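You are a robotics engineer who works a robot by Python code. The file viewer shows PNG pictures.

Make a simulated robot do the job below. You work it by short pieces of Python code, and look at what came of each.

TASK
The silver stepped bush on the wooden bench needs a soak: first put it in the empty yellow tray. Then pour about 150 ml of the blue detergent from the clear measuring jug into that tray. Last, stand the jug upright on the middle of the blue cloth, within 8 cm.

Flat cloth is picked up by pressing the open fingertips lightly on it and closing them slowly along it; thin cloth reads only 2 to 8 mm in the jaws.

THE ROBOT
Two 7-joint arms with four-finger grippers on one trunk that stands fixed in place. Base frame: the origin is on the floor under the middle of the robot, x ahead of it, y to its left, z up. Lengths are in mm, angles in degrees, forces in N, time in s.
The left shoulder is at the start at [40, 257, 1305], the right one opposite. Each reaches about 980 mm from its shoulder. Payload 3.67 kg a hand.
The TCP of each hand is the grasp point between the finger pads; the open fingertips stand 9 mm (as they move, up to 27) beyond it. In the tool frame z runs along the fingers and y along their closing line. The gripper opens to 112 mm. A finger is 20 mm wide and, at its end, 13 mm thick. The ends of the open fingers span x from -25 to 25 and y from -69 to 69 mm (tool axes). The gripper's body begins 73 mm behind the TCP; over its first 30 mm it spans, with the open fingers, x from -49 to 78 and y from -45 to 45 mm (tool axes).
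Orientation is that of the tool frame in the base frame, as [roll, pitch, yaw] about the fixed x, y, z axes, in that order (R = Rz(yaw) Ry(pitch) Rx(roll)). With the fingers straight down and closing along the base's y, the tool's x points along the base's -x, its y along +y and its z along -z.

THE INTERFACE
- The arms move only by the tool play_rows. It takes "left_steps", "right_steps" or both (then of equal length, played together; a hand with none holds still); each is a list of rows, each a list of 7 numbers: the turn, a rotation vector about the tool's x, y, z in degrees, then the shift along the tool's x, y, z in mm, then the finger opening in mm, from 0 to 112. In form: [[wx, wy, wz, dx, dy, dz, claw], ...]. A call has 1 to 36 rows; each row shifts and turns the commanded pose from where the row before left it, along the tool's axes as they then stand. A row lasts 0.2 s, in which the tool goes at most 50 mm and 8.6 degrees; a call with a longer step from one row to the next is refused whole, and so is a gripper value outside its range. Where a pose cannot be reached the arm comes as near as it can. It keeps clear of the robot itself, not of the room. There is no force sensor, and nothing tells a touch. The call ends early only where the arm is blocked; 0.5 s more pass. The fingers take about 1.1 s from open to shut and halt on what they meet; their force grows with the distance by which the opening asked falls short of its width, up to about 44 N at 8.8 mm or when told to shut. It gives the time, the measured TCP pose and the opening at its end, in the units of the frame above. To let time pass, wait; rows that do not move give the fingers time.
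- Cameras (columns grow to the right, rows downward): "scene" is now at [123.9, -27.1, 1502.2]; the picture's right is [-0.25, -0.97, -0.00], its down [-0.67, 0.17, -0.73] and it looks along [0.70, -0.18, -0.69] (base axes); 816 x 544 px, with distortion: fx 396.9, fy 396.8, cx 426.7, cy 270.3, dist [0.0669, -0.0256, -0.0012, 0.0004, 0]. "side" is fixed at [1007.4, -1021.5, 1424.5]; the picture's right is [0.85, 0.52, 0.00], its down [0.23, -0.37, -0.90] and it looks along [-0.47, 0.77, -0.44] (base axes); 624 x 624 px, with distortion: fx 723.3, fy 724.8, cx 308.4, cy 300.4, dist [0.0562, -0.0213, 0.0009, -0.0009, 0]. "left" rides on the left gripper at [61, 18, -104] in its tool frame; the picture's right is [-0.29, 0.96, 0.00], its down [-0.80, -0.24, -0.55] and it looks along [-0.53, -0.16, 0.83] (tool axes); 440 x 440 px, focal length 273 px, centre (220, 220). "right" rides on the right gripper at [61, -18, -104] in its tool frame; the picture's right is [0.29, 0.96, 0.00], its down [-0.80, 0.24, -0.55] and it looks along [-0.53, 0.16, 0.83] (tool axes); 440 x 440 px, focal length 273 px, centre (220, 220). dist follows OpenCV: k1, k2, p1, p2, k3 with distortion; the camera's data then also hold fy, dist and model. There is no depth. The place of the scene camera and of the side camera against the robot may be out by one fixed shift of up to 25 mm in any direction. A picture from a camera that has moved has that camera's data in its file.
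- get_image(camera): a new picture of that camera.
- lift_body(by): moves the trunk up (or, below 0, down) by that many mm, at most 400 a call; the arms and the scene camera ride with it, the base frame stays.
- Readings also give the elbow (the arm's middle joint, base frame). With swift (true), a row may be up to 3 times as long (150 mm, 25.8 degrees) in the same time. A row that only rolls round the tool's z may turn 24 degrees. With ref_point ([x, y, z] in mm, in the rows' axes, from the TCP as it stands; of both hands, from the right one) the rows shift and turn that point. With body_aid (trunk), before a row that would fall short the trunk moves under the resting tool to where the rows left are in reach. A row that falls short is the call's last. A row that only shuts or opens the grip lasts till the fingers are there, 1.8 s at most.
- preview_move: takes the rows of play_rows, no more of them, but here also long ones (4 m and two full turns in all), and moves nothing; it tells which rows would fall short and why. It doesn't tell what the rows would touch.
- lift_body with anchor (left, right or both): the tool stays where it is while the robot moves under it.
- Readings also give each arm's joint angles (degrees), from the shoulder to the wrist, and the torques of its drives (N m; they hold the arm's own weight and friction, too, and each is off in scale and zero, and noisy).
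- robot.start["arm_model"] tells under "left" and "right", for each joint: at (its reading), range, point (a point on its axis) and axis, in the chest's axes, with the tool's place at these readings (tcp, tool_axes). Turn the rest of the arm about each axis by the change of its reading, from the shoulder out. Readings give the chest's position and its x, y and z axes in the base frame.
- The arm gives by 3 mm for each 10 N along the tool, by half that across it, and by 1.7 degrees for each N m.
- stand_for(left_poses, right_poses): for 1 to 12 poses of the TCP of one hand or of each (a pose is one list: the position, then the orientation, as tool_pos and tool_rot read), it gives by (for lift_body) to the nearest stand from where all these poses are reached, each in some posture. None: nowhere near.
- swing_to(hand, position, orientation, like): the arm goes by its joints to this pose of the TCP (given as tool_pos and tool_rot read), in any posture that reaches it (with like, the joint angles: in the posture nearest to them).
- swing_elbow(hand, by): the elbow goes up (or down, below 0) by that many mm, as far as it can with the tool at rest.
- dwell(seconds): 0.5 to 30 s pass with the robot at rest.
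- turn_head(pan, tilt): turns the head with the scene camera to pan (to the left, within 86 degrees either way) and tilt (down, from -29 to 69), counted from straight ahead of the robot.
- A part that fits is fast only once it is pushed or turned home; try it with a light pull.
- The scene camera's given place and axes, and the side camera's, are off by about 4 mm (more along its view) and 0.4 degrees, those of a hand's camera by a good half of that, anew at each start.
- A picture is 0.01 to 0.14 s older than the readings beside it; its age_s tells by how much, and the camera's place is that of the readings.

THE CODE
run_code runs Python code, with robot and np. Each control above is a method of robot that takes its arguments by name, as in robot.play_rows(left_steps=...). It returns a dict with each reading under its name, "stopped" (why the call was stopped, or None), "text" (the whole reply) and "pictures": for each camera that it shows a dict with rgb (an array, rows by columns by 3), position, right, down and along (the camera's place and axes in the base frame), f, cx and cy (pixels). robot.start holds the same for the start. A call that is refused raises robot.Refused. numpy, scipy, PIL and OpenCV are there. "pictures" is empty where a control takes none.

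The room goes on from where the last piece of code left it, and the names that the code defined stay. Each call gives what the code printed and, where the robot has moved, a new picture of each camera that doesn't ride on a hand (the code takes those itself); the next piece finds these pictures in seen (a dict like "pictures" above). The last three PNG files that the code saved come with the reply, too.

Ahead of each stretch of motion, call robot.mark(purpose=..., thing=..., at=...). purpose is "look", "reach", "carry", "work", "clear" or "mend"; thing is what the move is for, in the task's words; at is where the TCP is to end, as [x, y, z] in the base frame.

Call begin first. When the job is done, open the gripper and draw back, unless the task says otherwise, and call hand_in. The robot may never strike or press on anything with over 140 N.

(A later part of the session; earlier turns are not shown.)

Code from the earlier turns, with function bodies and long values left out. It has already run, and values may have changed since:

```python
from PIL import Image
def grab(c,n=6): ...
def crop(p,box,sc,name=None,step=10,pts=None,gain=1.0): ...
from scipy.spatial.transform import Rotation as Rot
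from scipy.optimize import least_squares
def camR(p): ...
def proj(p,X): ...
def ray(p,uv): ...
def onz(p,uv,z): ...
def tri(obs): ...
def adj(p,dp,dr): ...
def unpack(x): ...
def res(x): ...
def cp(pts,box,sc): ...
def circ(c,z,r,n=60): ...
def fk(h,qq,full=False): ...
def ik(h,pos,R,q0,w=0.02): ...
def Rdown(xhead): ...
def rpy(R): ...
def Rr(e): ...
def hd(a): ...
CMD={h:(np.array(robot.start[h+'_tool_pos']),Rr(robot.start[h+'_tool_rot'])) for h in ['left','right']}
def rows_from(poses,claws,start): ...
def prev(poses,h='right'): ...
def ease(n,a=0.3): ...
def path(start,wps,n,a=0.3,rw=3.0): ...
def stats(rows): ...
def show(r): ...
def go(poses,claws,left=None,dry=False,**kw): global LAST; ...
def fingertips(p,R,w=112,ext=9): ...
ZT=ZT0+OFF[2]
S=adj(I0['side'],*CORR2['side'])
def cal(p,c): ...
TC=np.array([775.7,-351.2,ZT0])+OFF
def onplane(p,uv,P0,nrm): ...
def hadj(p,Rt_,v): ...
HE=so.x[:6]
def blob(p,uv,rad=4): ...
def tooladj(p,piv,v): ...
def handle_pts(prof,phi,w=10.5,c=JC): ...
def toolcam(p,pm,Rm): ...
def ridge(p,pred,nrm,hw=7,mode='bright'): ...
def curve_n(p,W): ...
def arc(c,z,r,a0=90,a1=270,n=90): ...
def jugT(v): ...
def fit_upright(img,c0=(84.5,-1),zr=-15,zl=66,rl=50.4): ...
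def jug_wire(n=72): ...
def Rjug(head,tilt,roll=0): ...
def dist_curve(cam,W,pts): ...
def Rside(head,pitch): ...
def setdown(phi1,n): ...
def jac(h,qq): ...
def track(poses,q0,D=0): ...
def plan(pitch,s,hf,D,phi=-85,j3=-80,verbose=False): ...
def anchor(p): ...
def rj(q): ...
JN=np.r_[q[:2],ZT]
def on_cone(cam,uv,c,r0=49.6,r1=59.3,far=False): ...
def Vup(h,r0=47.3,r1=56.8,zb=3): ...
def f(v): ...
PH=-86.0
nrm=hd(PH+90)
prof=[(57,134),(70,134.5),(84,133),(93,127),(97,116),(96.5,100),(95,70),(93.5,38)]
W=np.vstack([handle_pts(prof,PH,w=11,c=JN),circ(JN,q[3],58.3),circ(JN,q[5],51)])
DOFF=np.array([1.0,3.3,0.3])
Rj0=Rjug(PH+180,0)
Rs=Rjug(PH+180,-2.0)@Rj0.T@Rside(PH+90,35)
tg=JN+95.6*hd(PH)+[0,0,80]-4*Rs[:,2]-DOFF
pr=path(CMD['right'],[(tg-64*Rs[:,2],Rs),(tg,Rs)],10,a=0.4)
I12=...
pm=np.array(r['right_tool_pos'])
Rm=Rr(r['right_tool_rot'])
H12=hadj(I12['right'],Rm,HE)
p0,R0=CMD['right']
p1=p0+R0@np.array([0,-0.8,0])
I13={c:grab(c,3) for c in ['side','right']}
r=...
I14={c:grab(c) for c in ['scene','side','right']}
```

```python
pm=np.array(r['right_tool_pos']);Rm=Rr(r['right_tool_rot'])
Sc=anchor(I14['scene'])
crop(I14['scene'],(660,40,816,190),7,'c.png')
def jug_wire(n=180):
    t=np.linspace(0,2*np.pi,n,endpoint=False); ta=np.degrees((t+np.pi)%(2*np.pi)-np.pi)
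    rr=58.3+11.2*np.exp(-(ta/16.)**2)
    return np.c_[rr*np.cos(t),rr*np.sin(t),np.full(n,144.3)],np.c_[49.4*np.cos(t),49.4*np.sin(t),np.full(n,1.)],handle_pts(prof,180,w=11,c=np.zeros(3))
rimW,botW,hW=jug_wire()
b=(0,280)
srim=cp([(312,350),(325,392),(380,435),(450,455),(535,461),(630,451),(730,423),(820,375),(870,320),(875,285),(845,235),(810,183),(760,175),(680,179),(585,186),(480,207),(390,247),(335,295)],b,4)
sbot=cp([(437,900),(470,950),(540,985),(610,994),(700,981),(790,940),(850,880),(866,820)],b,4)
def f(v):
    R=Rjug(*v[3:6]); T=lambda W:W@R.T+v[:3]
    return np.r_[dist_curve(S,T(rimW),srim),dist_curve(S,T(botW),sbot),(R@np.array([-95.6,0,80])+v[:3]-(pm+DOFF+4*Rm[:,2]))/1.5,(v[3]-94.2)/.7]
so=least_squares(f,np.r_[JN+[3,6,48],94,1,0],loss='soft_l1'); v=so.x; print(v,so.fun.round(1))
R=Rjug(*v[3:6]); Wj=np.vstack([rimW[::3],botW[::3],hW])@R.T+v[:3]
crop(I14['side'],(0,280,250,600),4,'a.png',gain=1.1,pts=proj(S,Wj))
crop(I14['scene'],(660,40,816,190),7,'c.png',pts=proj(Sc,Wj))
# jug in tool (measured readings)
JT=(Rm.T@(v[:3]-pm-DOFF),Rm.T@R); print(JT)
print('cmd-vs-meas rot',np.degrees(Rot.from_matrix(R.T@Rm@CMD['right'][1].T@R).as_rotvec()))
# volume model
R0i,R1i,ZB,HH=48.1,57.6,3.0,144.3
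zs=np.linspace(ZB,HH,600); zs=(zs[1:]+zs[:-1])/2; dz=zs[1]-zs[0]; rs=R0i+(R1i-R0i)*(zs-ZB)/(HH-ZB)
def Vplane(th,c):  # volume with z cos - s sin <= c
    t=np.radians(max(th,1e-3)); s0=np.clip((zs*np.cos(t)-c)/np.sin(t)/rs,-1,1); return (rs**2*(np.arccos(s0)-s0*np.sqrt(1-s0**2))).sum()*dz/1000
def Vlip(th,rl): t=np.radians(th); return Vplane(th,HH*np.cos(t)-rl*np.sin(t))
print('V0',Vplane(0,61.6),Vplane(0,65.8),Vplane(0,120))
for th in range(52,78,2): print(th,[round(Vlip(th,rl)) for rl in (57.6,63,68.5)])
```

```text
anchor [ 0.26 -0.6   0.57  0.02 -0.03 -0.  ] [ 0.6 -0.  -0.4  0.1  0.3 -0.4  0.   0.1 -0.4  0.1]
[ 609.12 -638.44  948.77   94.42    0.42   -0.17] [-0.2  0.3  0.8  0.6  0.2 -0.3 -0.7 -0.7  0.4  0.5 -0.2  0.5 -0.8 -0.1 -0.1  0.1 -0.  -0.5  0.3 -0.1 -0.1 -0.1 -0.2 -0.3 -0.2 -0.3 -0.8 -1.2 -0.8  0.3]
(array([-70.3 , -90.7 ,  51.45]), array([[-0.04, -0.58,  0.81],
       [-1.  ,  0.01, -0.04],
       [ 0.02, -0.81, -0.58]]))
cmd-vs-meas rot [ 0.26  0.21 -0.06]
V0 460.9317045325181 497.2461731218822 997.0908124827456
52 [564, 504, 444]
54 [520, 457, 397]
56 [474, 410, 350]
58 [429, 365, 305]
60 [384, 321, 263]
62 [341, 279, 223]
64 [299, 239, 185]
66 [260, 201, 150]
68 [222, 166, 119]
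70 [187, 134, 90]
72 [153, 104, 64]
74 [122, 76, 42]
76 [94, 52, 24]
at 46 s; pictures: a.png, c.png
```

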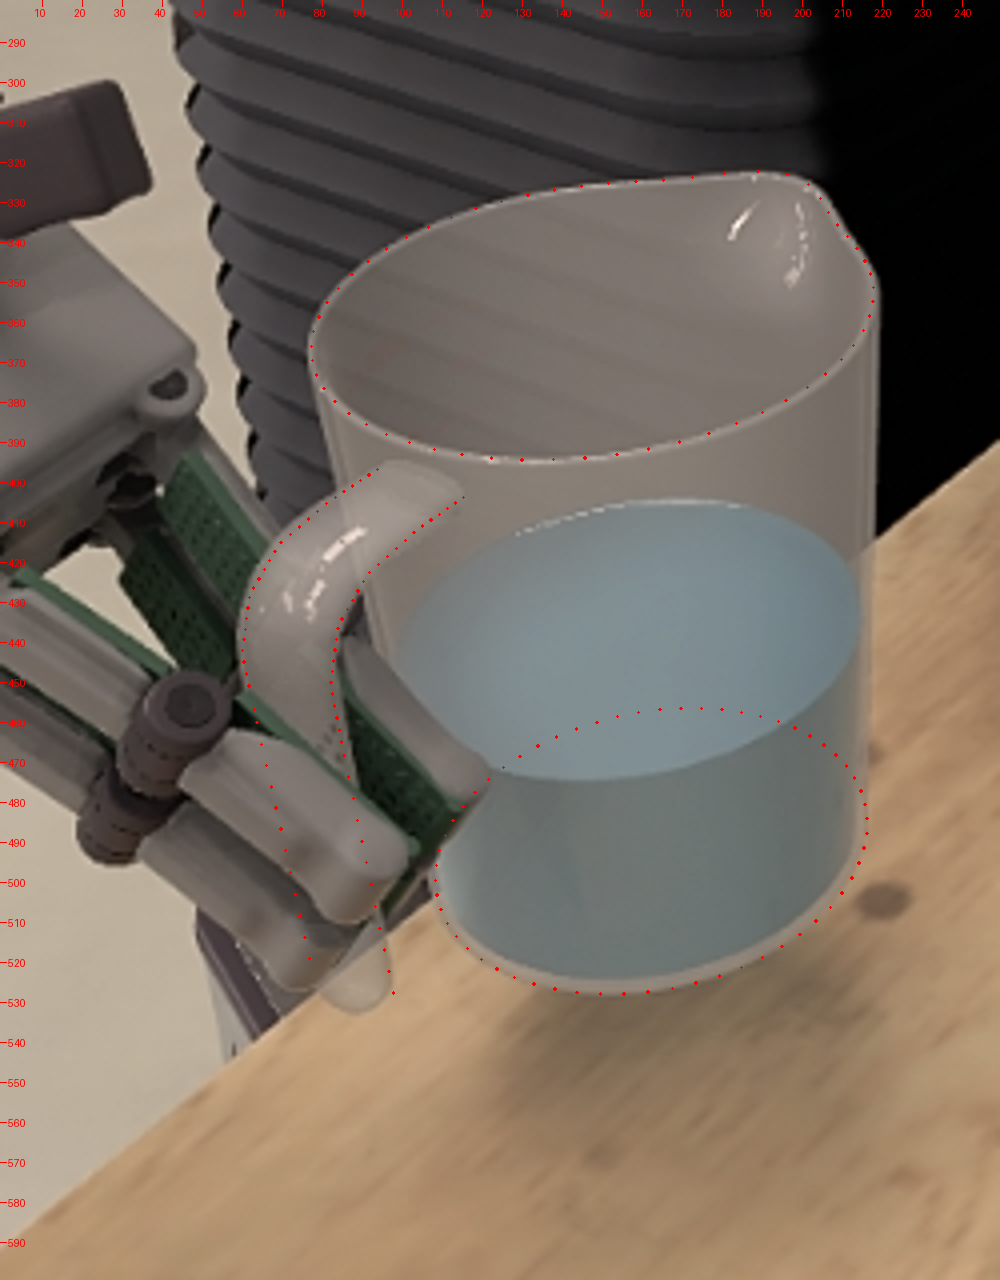

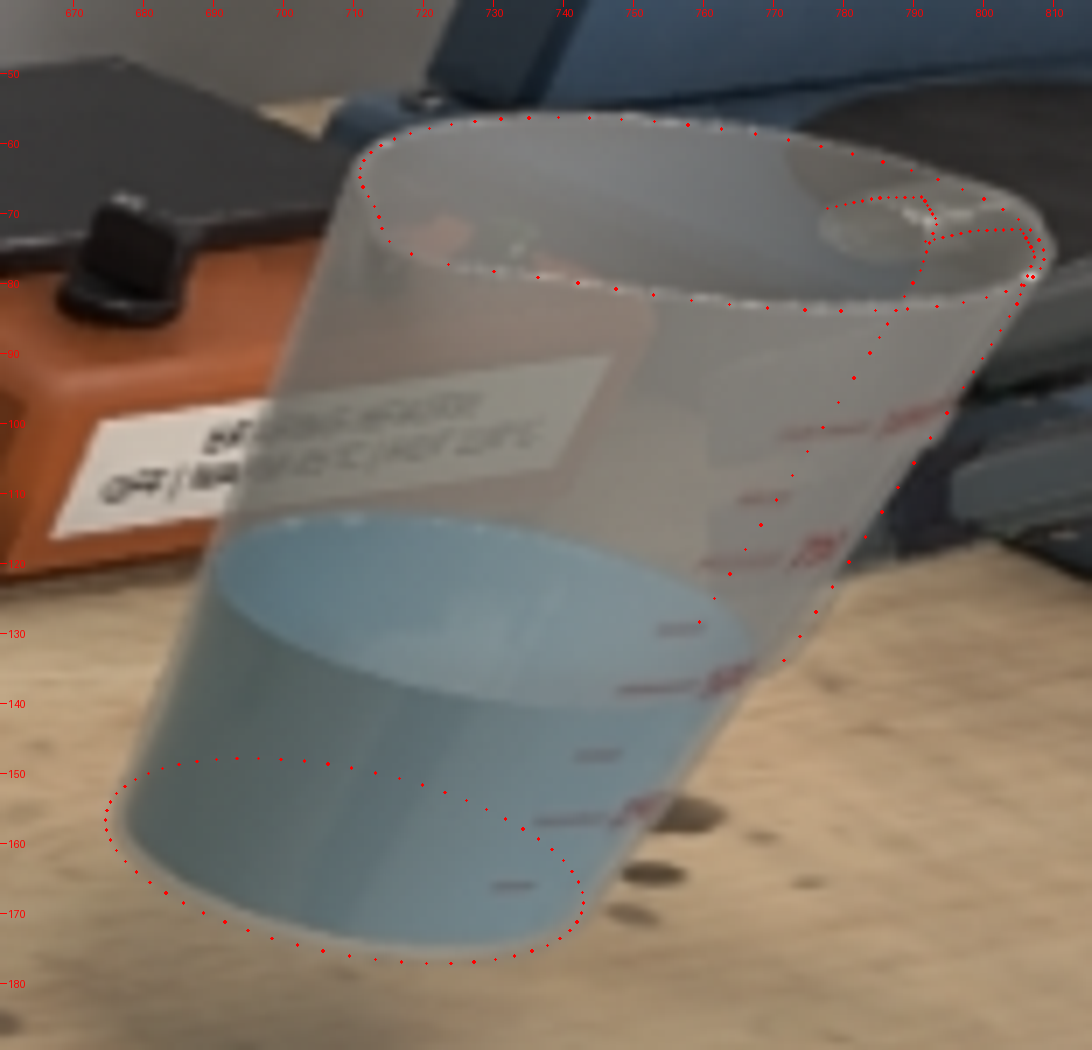

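```python
LIPJ=np.array([69.5,0,144.3]); DW=np.array([0.3,1.5,0])
def tool_for(lip,head,tilt,roll=0):
    Rj=Rjug(head,tilt,roll); Rt_=Rj@JT[1].T; pj=lip-Rj@LIPJ; return pj-Rt_@JT[0]-DW,Rt_
def jug_from_tool(p,R):
    Rj=R@JT[1]; pj=p+DW+R@JT[0]; return pj,Rj
def lipstate(p,R):
    pj,Rj=jug_from_tool(p,R); return np.r_[pj+Rj@LIPJ,Rot.from_matrix(Rj).as_euler('ZYX',degrees=True)]
def basestate(p,R):
    pj,Rj=jug_from_tool(p,R); return np.r_[pj,Rot.from_matrix(Rj).as_euler('ZYX',degrees=True)]
def tool_base(s):
    Rj=Rjug(*s[3:6]); Rt_=Rj@JT[1].T; return s[:3]-Rt_@JT[0]-DW,Rt_
def lowest(p,R):
    pj,Rj=jug_from_tool(p,R); Wj=botW@Rj.T+pj; return Wj[:,2].min()-ZT-1
SH=115; LIP=TC+30*hd(20)-12*hd(110)
def lipz(t): return 20+144.3*np.cos(np.radians(t))-20.1*np.sin(np.radians(t))
def pour_pose(t): return tool_for(LIP+[0,0,lipz(t)],SH,t)
s0=basestate(*CMD['right']); s1=basestate(*pour_pose(47)); print(s0,s1)
n=24; pr=[]
for s in ease(n,0.35):
    st=s0+(s1-s0)*s; u=s**1.7; st[4]=s0[4]+(s1[4]-s0[4])*u
    low=lowest(*CMD['right'])*(1-s**2)+20*s**2+10*np.sin(np.pi*s)
    st[2]=ZT+low+49.4*np.sin(np.radians(max(st[4],0)))+1*(1-np.cos(np.radians(st[4]))); pr.append(tool_base(st))
pr[-1]=pour_pose(47)
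o=track(pr+[pour_pose(t) for t in (52,58,64)],r['right_joint angles'],D=197)
for (p_,R_),oo in list(zip(pr+[pour_pose(t) for t in (52,58,64)],o))[::2]: print(lipstate(p_,R_).round(0),round(lowest(p_,R_)),oo.round(0))
go(pr+[pour_pose(t) for t in (52,58,64)],0,dry=True)
```

```text
[ 607.26 -640.91  948.45   94.47    0.22   -0.43] [ 876.13 -488.52  956.43  115.     47.      0.  ]
[ 601. -571. 1092.   95.    0.   -0.] 48 [  68.   92.  -62.   75.  -66.   46.  -29.    0.   60. -608. 1116.  634.]
[ 608. -567. 1093.   95.    0.   -0.] 48 [  69.   91.  -62.   75.  -66.   47.  -29.    0.   68. -608. 1114.  637.]
[ 623. -556. 1095.   96.    1.   -0.] 50 [  70.   88.  -61.   73.  -69.   48.  -28.    0.   86. -606. 1108.  644.]
[ 646. -536. 1096.   98.    3.   -0.] 52 [  72.   83.  -60.   70.  -74.   50.  -28.    0.  115. -601. 1100.  652.]
[ 674. -509. 1095.  101.    7.   -0.] 53 [  74.   77.  -59.   67.  -80.   51.  -29.    0.  148. -592. 1095.  661.]
[ 702. -480. 1090.  103.   12.   -0.] 52 [  77.   71.  -60.   65.  -86.   51.  -30.    0.  180. -580. 1093.  668.]
[ 728. -449. 1080.  106.   18.   -0.] 49 [  80.   66.  -61.   64.  -92.   50.  -32.    0.  208. -566. 1094.  673.]
[ 752. -419. 1066.  109.   25.   -0.] 43 [  82.   62.  -63.   63.  -98.   48.  -33.    0.  233. -552. 1095.  676.]
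[ 776. -390. 1046.  111.   33.   -0.] 35 [  83.   57.  -65.   62. -104.   45.  -34.    0.  254. -537. 1095.  677.]
[ 794. -368. 1026.  113.   40.   -0.] 28 [  83.   54.  -67.   62. -111.   41.  -34.    0.  269. -525. 1094.  677.]
[ 806. -355. 1011.  114.   45.   -0.] 22 [  84.   53.  -68.   62. -115.   39.  -34.    0.  277. -517. 1093.  677.]
[ 811. -350. 1005.  115.   47.   -0.] 20 [  84.   52.  -68.   62. -117.   38.  -34.    0.  281. -514. 1092.  677.]
[ 811. -350.  993.  115.   52.    0.] 20 [  83.   53.  -70.   66. -124.   36.  -30.    0.  276. -519. 1091.  666.]
[ 811. -350.  965.  115.   64.    0.] 19 [  81.   55.  -72.   74. -143.   35.  -20.    0.  265. -528. 1084.  639.]
{'right_steps': (27, np.float64(6.0), np.float64(23.3))} every row is in reach
at 46 s; pictures: scene, side
```

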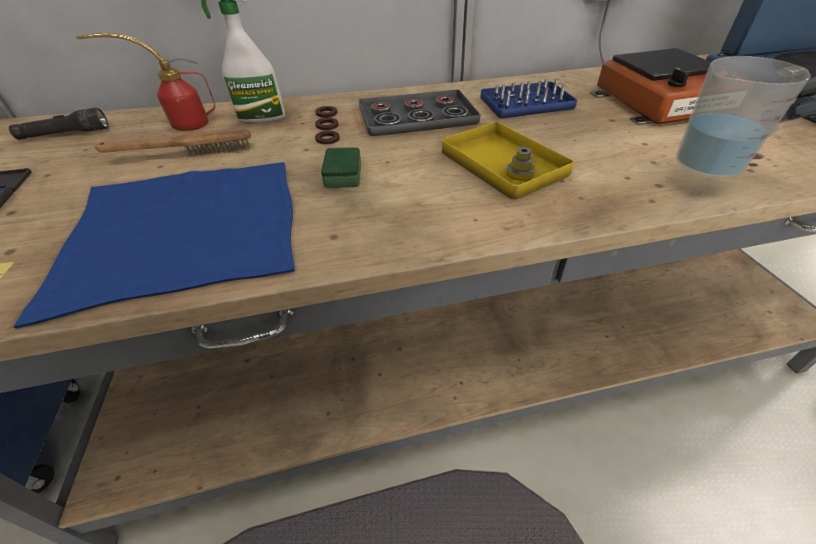

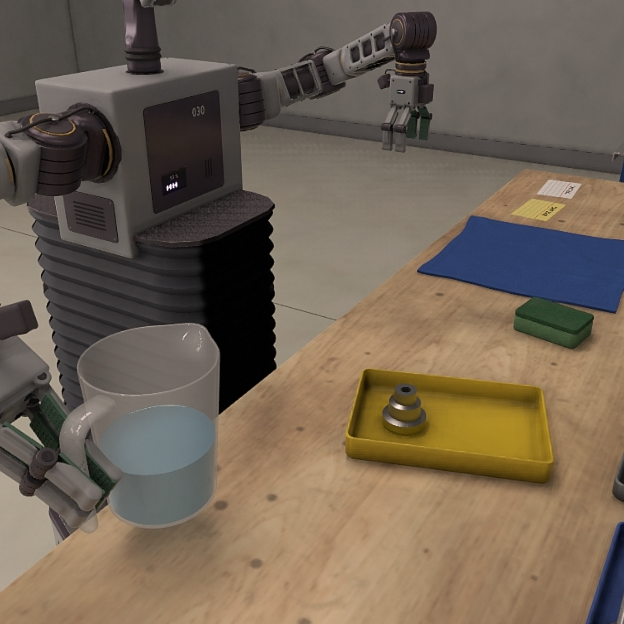

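```python
robot.mark(purpose='carry',thing='clear measuring jug',at=pr[-1][0].tolist())
r=go(pr,0)
pm=np.array(r['right_tool_pos']);Rm=Rr(r['right_tool_rot']); print(lipstate(pm,Rm))
I15={c:grab(c) for c in ['scene','side','right']}
def wire_now(pm,Rm):
    pj,Rj=jug_from_tool(pm,Rm); return np.vstack([rimW[::3],botW[::3]])@Rj.T+pj
Sc=anchor(I15['scene'])
crop(I15['side'],(330,270,600,540),4,'a.png',gain=1.1,pts=proj(S,wire_now(pm,Rm)))
crop(I15['right'],(0,0,440,440),2,'b.png',step=20)
crop(I15['scene'],(430,10,680,210),5,'c.png',pts=proj(Sc,wire_now(pm,Rm)))
```

```text
{'right_steps': (24, np.float64(4.2), np.float64(23.3))} every row is in reach
stopped None
t 52.3
right_tool_pos [876.8, -492.0, 1082.4]
right_tool_rot [120.0, -35.5, 69.5]
right_gripper_width 9.9
right_joint angles [85.4, 52.7, -70.5, 63.6, -116.7, 38.2, -32.4]
right_joint torques [34.75, 1.34, 14.67, 3.84, -0.08, -2.22, 0.19]
right_elbow [278.6, -522.9, 1093.6]
chest position [5.3, -0.3, 1100.1]
[ 813.03 -348.4  1004.14  115.03   47.05    0.1 ]
anchor [ 0.12 -0.64  0.73  0.02 -0.03 -0.01] [ 0.6 -0.  -0.3  0.1  0.1 -0.4 -0.1 -0.  -0.2  0.2]
at 52 s; pictures: scene, side, a.png, b.png, c.png
```

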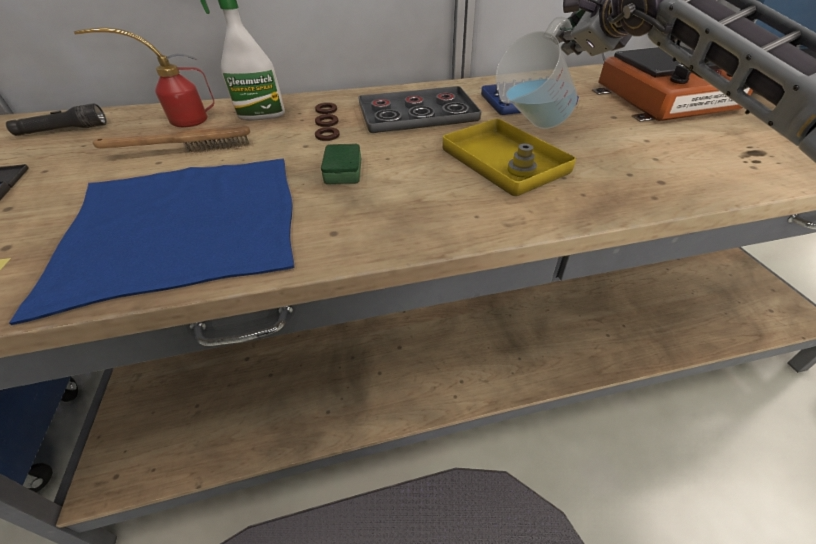

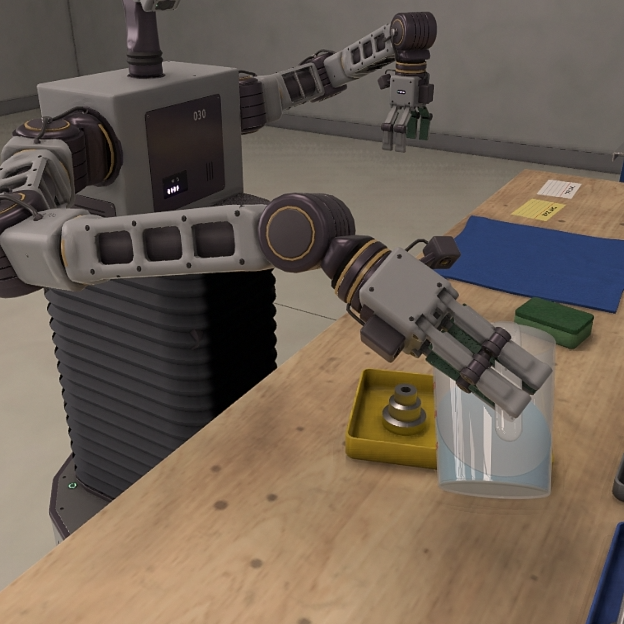

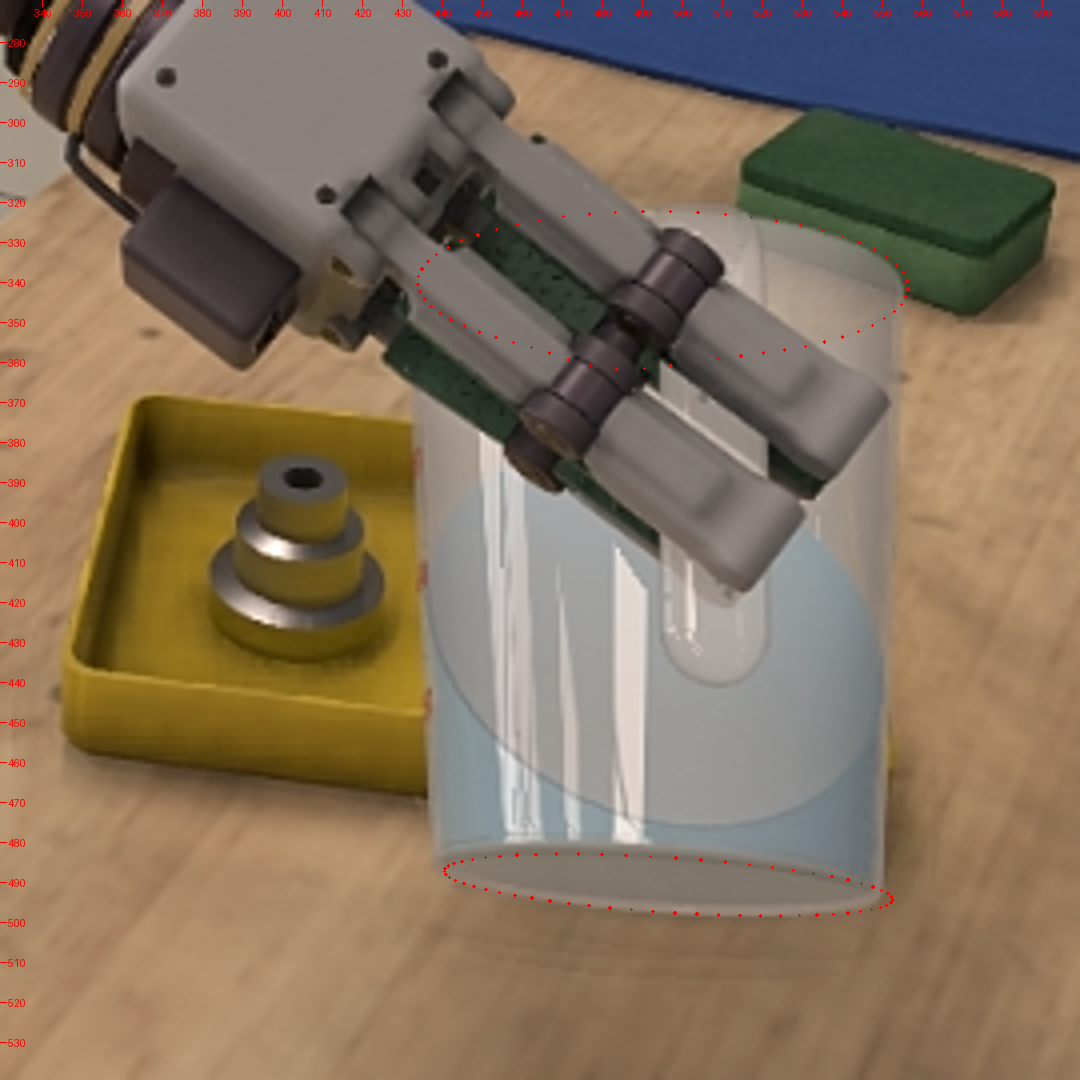

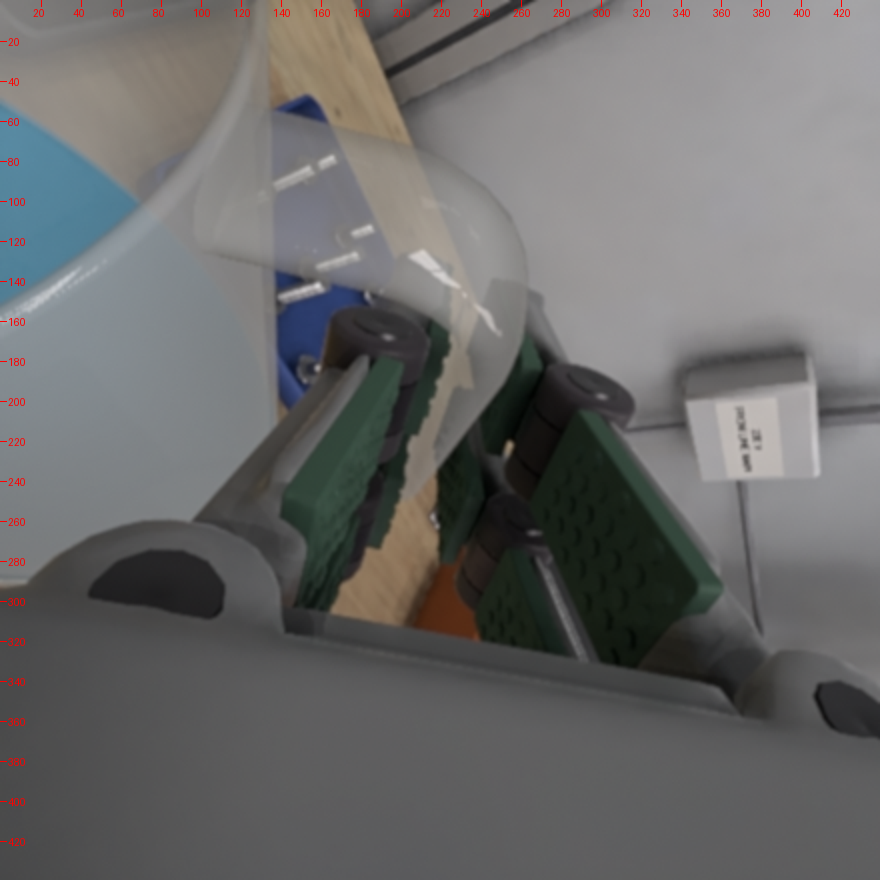

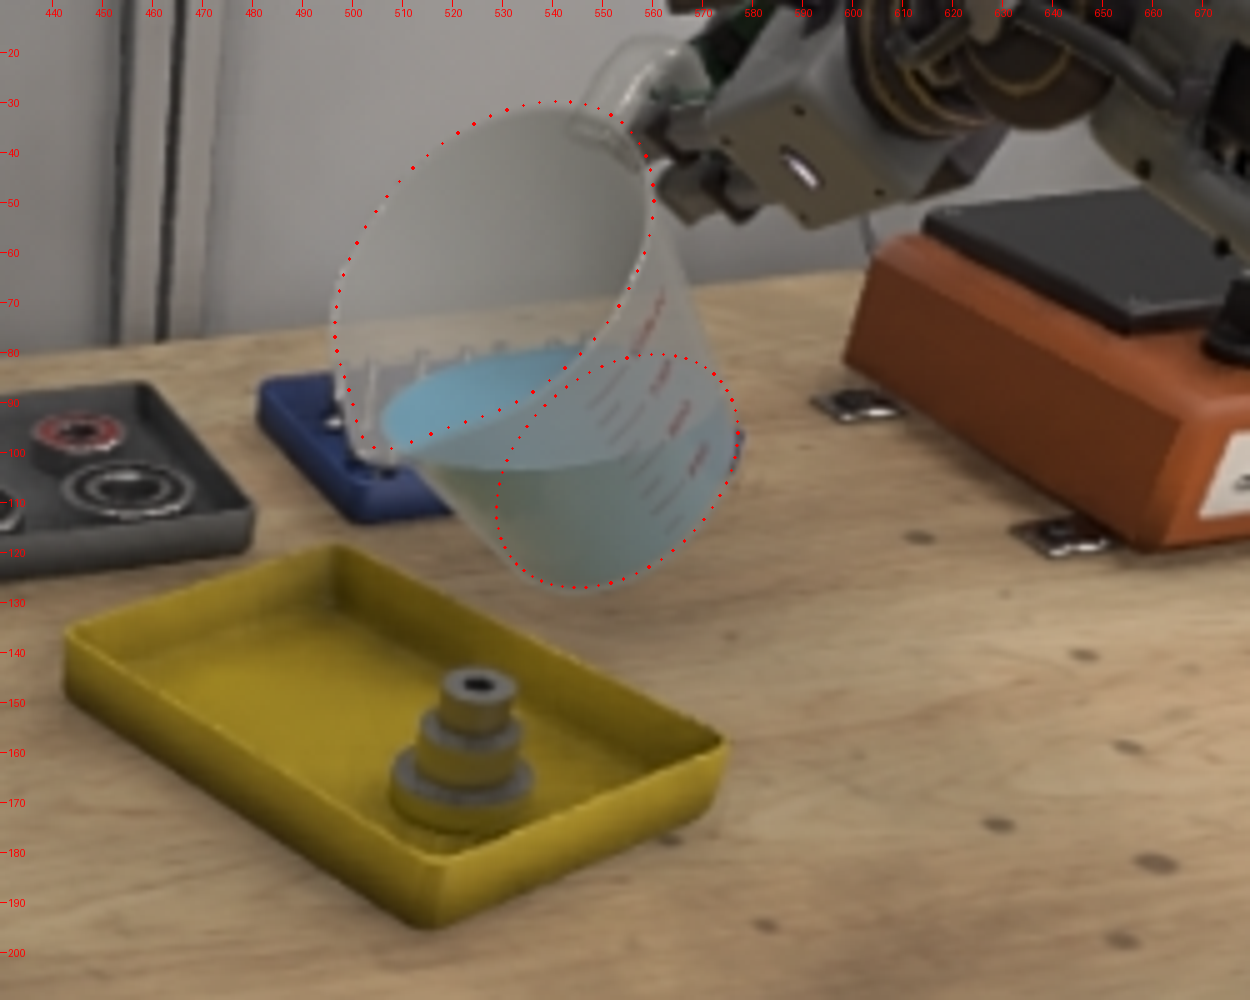

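```python
from scipy.optimize import brentq
def c_for(th,V): return brentq(lambda c:Vplane(th,c)-V,-70,150)
def liq_curve(th,c,n=240,inset=0.8):
    t=np.radians(th); a=np.linspace(0,2*np.pi,n,endpoint=False); k=(R1i-R0i)/(HH-ZB); r0=R0i-inset-k*ZB
    z=(c+r0*np.cos(a)*np.sin(t))/(np.cos(t)-k*np.cos(a)*np.sin(t)); rr=r0+k*z
    X=np.c_[rr*np.cos(a),rr*np.sin(a),z]; m=z<ZB
    X[m,2]=ZB; X[m,0]=(ZB*np.cos(t)-c)/np.sin(t)
    if m.any():
        yy=np.sqrt(max((R0i-inset)**2-X[m,0][0]**2,0)); X[m,1]=np.clip(X[m,1],-yy,yy)
    return X
def overlay(I,pm,Rm,V,names=('a.png','b.png','c.png'),dj=np.zeros(3),dth=0):
    pj,Rj=jug_from_tool(pm,Rm); pj=pj+dj; th=np.degrees(np.arccos(Rj[2,2]))+dth
    Lw=liq_curve(th,c_for(th,V),120)@Rj.T+pj; Wj=np.vstack([rimW[::3],botW[::3]])@Rj.T+pj
    Hc=hadj(I['right'],Rm,HE); Hc['position']=Hc['position']+DW+dj
    crop(I['side'],(410,310,570,520),6,names[0],gain=1.1,pts=proj(S,np.vstack([Lw,Wj])))
    crop(I['right'],(0,0,220,320),4,names[1],step=20,pts=proj(Hc,np.vstack([Lw,Wj])))
    crop(I['scene'],(480,20,600,140),9,names[2],pts=proj(anchor(I['scene']),np.vstack([Lw,Wj])))
overlay(I15,pm,Rm,461,dj=np.array([-1.5,-0.7,0]))
```

```text
anchor [ 0.12 -0.64  0.73  0.02 -0.03 -0.01] [ 0.6 -0.  -0.3  0.1  0.1 -0.4 -0.1 -0.  -0.2  0.2]
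at 52 s; pictures: a.png, b.png, c.png
```

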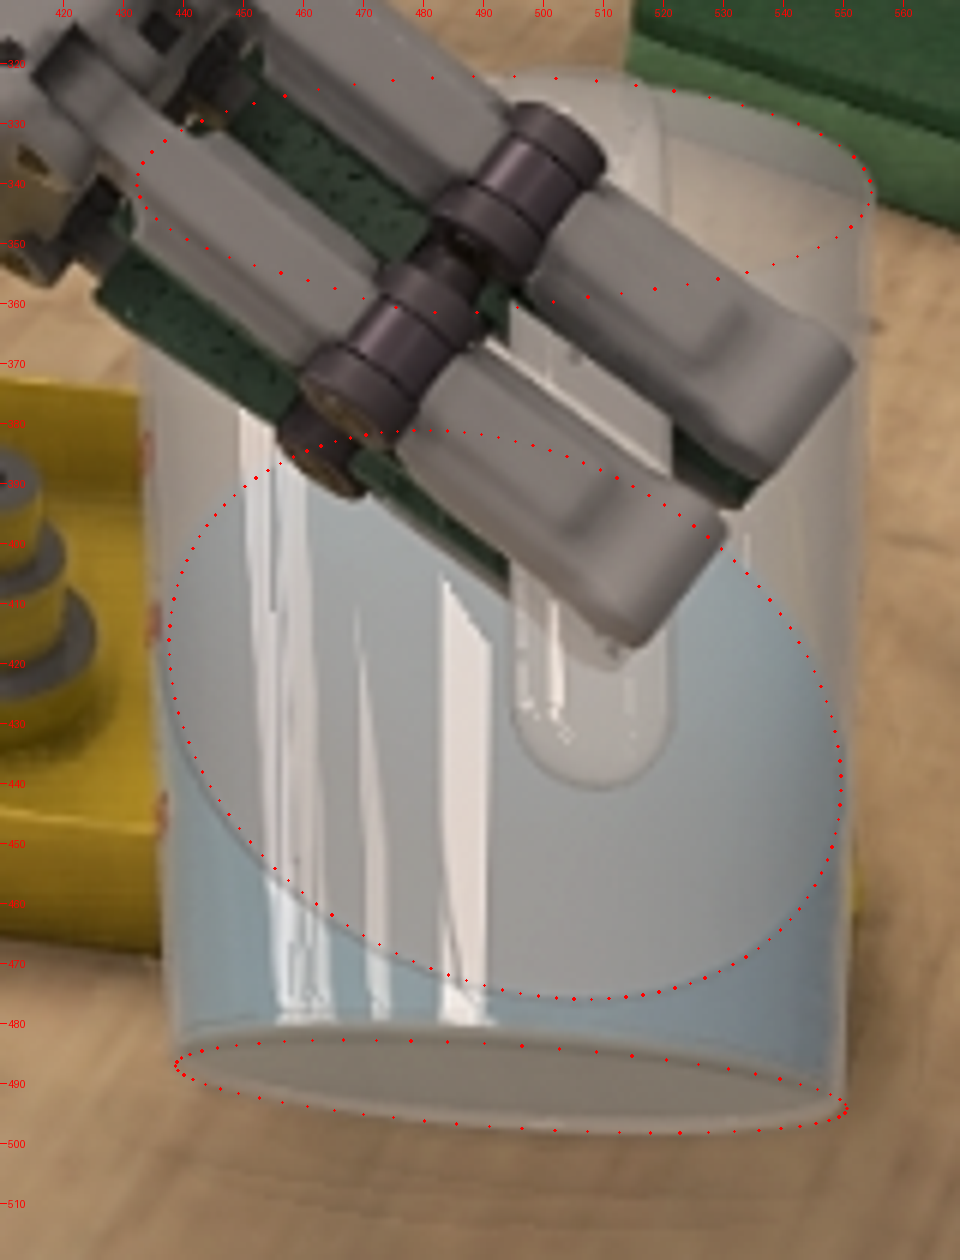

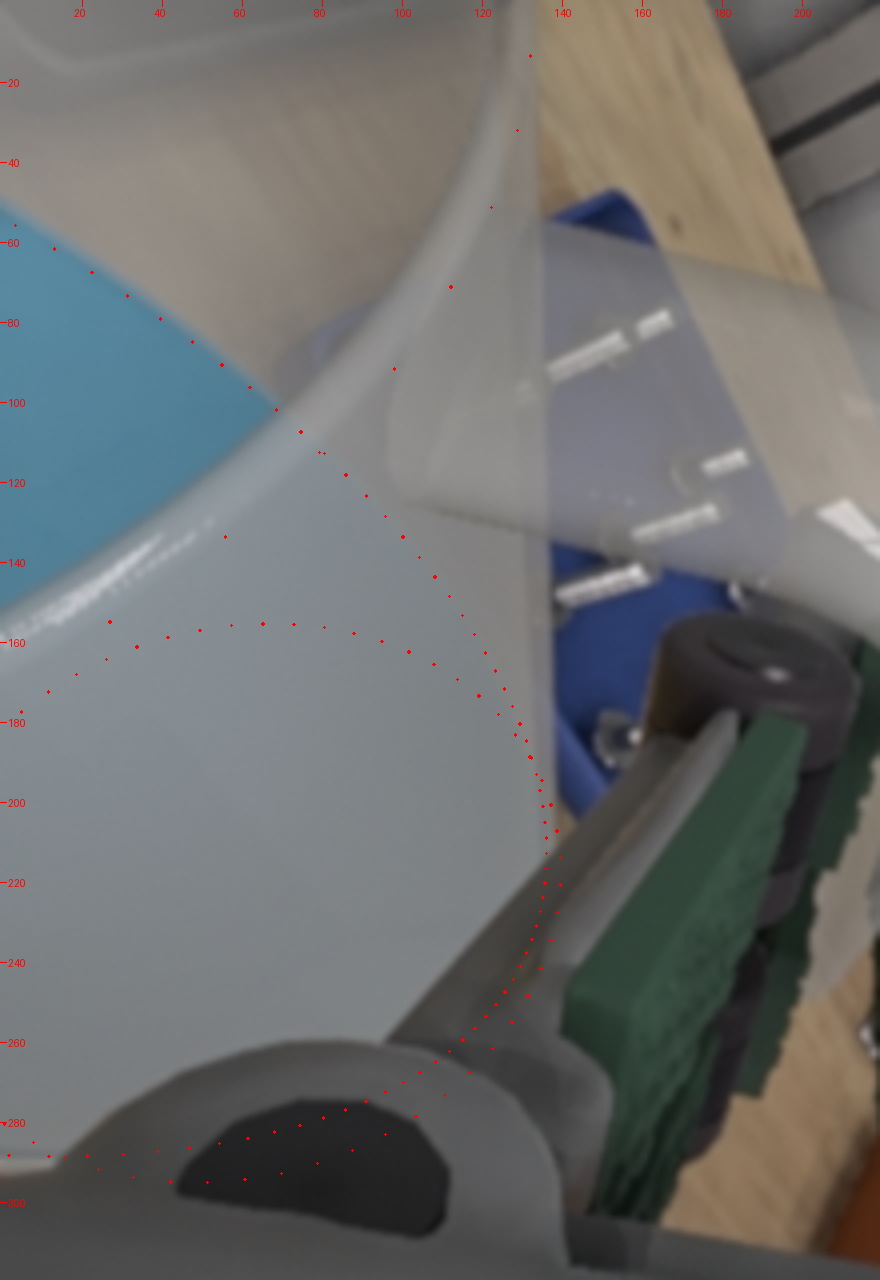

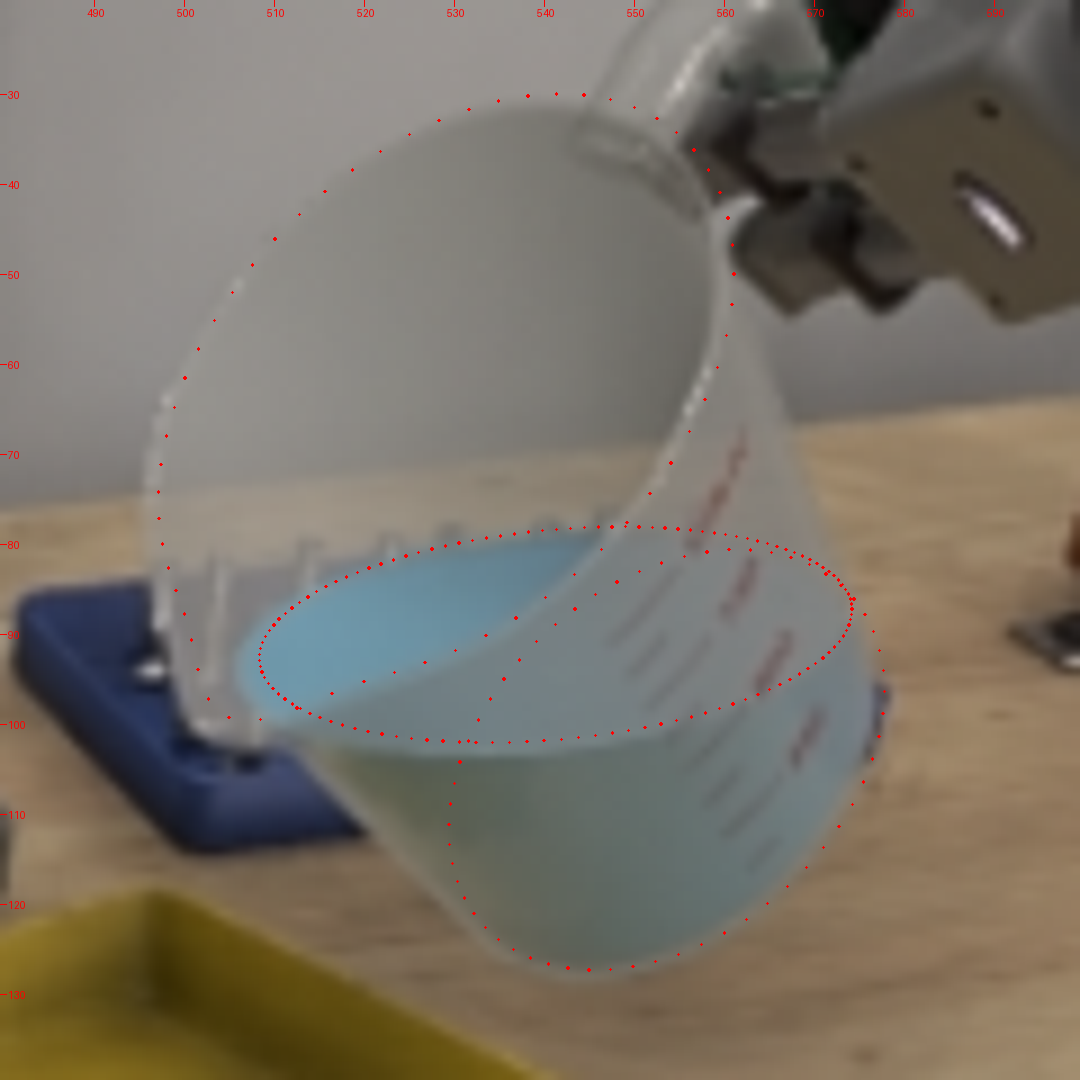

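```python
TILT=47.
def tip(t1,n,hold=0):
    global TILT,r,pm,Rm
    pr=[pour_pose(TILT+(t1-TILT)*s) for s in ease(n,0.4)]; pr+= [pr[-1]]*hold
    robot.mark(purpose='work',thing='blue detergent',at=pr[-1][0].tolist())
    r=go(pr,0); TILT=t1
    pm=np.array(r['right_tool_pos']);Rm=Rr(r['right_tool_rot']); print(lipstate(pm,Rm))
tip(54,8)
J1=robot.get_image(camera='scene')['pictures']['scene']
I16={c:grab(c,3) for c in ['scene','side','right']}
overlay(I16,pm,Rm,461,dj=np.array([-1.5,-0.7,0]))
im1=crop(J1,(430,20,600,200),5);im2=crop(I16['scene'],(430,20,600,200),5)
Image.fromarray(np.hstack([np.array(im1),np.array(im2)])).save('c.png')
```

```text
{'right_steps': (8, np.float64(1.4), np.float64(2.3))} every row is in reach
stopped None
t 54.2
right_tool_pos [872.2, -484.8, 1084.7]
right_tool_rot [114.5, -30.6, 72.4]
right_gripper_width 9.9
right_joint angles [84.8, 54.2, -71.8, 68.3, -126.0, 36.7, -27.7]
right_joint torques [33.79, 2.61, 15.43, 3.35, -0.46, -2.22, 0.14]
right_elbow [270.7, -521.4, 1091.1]
chest position [5.2, -0.2, 1100.1]
[ 812.88 -350.42  988.73  115.04   53.77    0.25]
anchor [ 0.15 -0.62  0.72  0.02 -0.03 -0.01] [ 0.6 -0.1 -0.3  0.1  0.2 -0.4 -0.2 -0.  -0.1  0.2]
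at 55 s; pictures: scene, side, a.png, b.png, c.png
```

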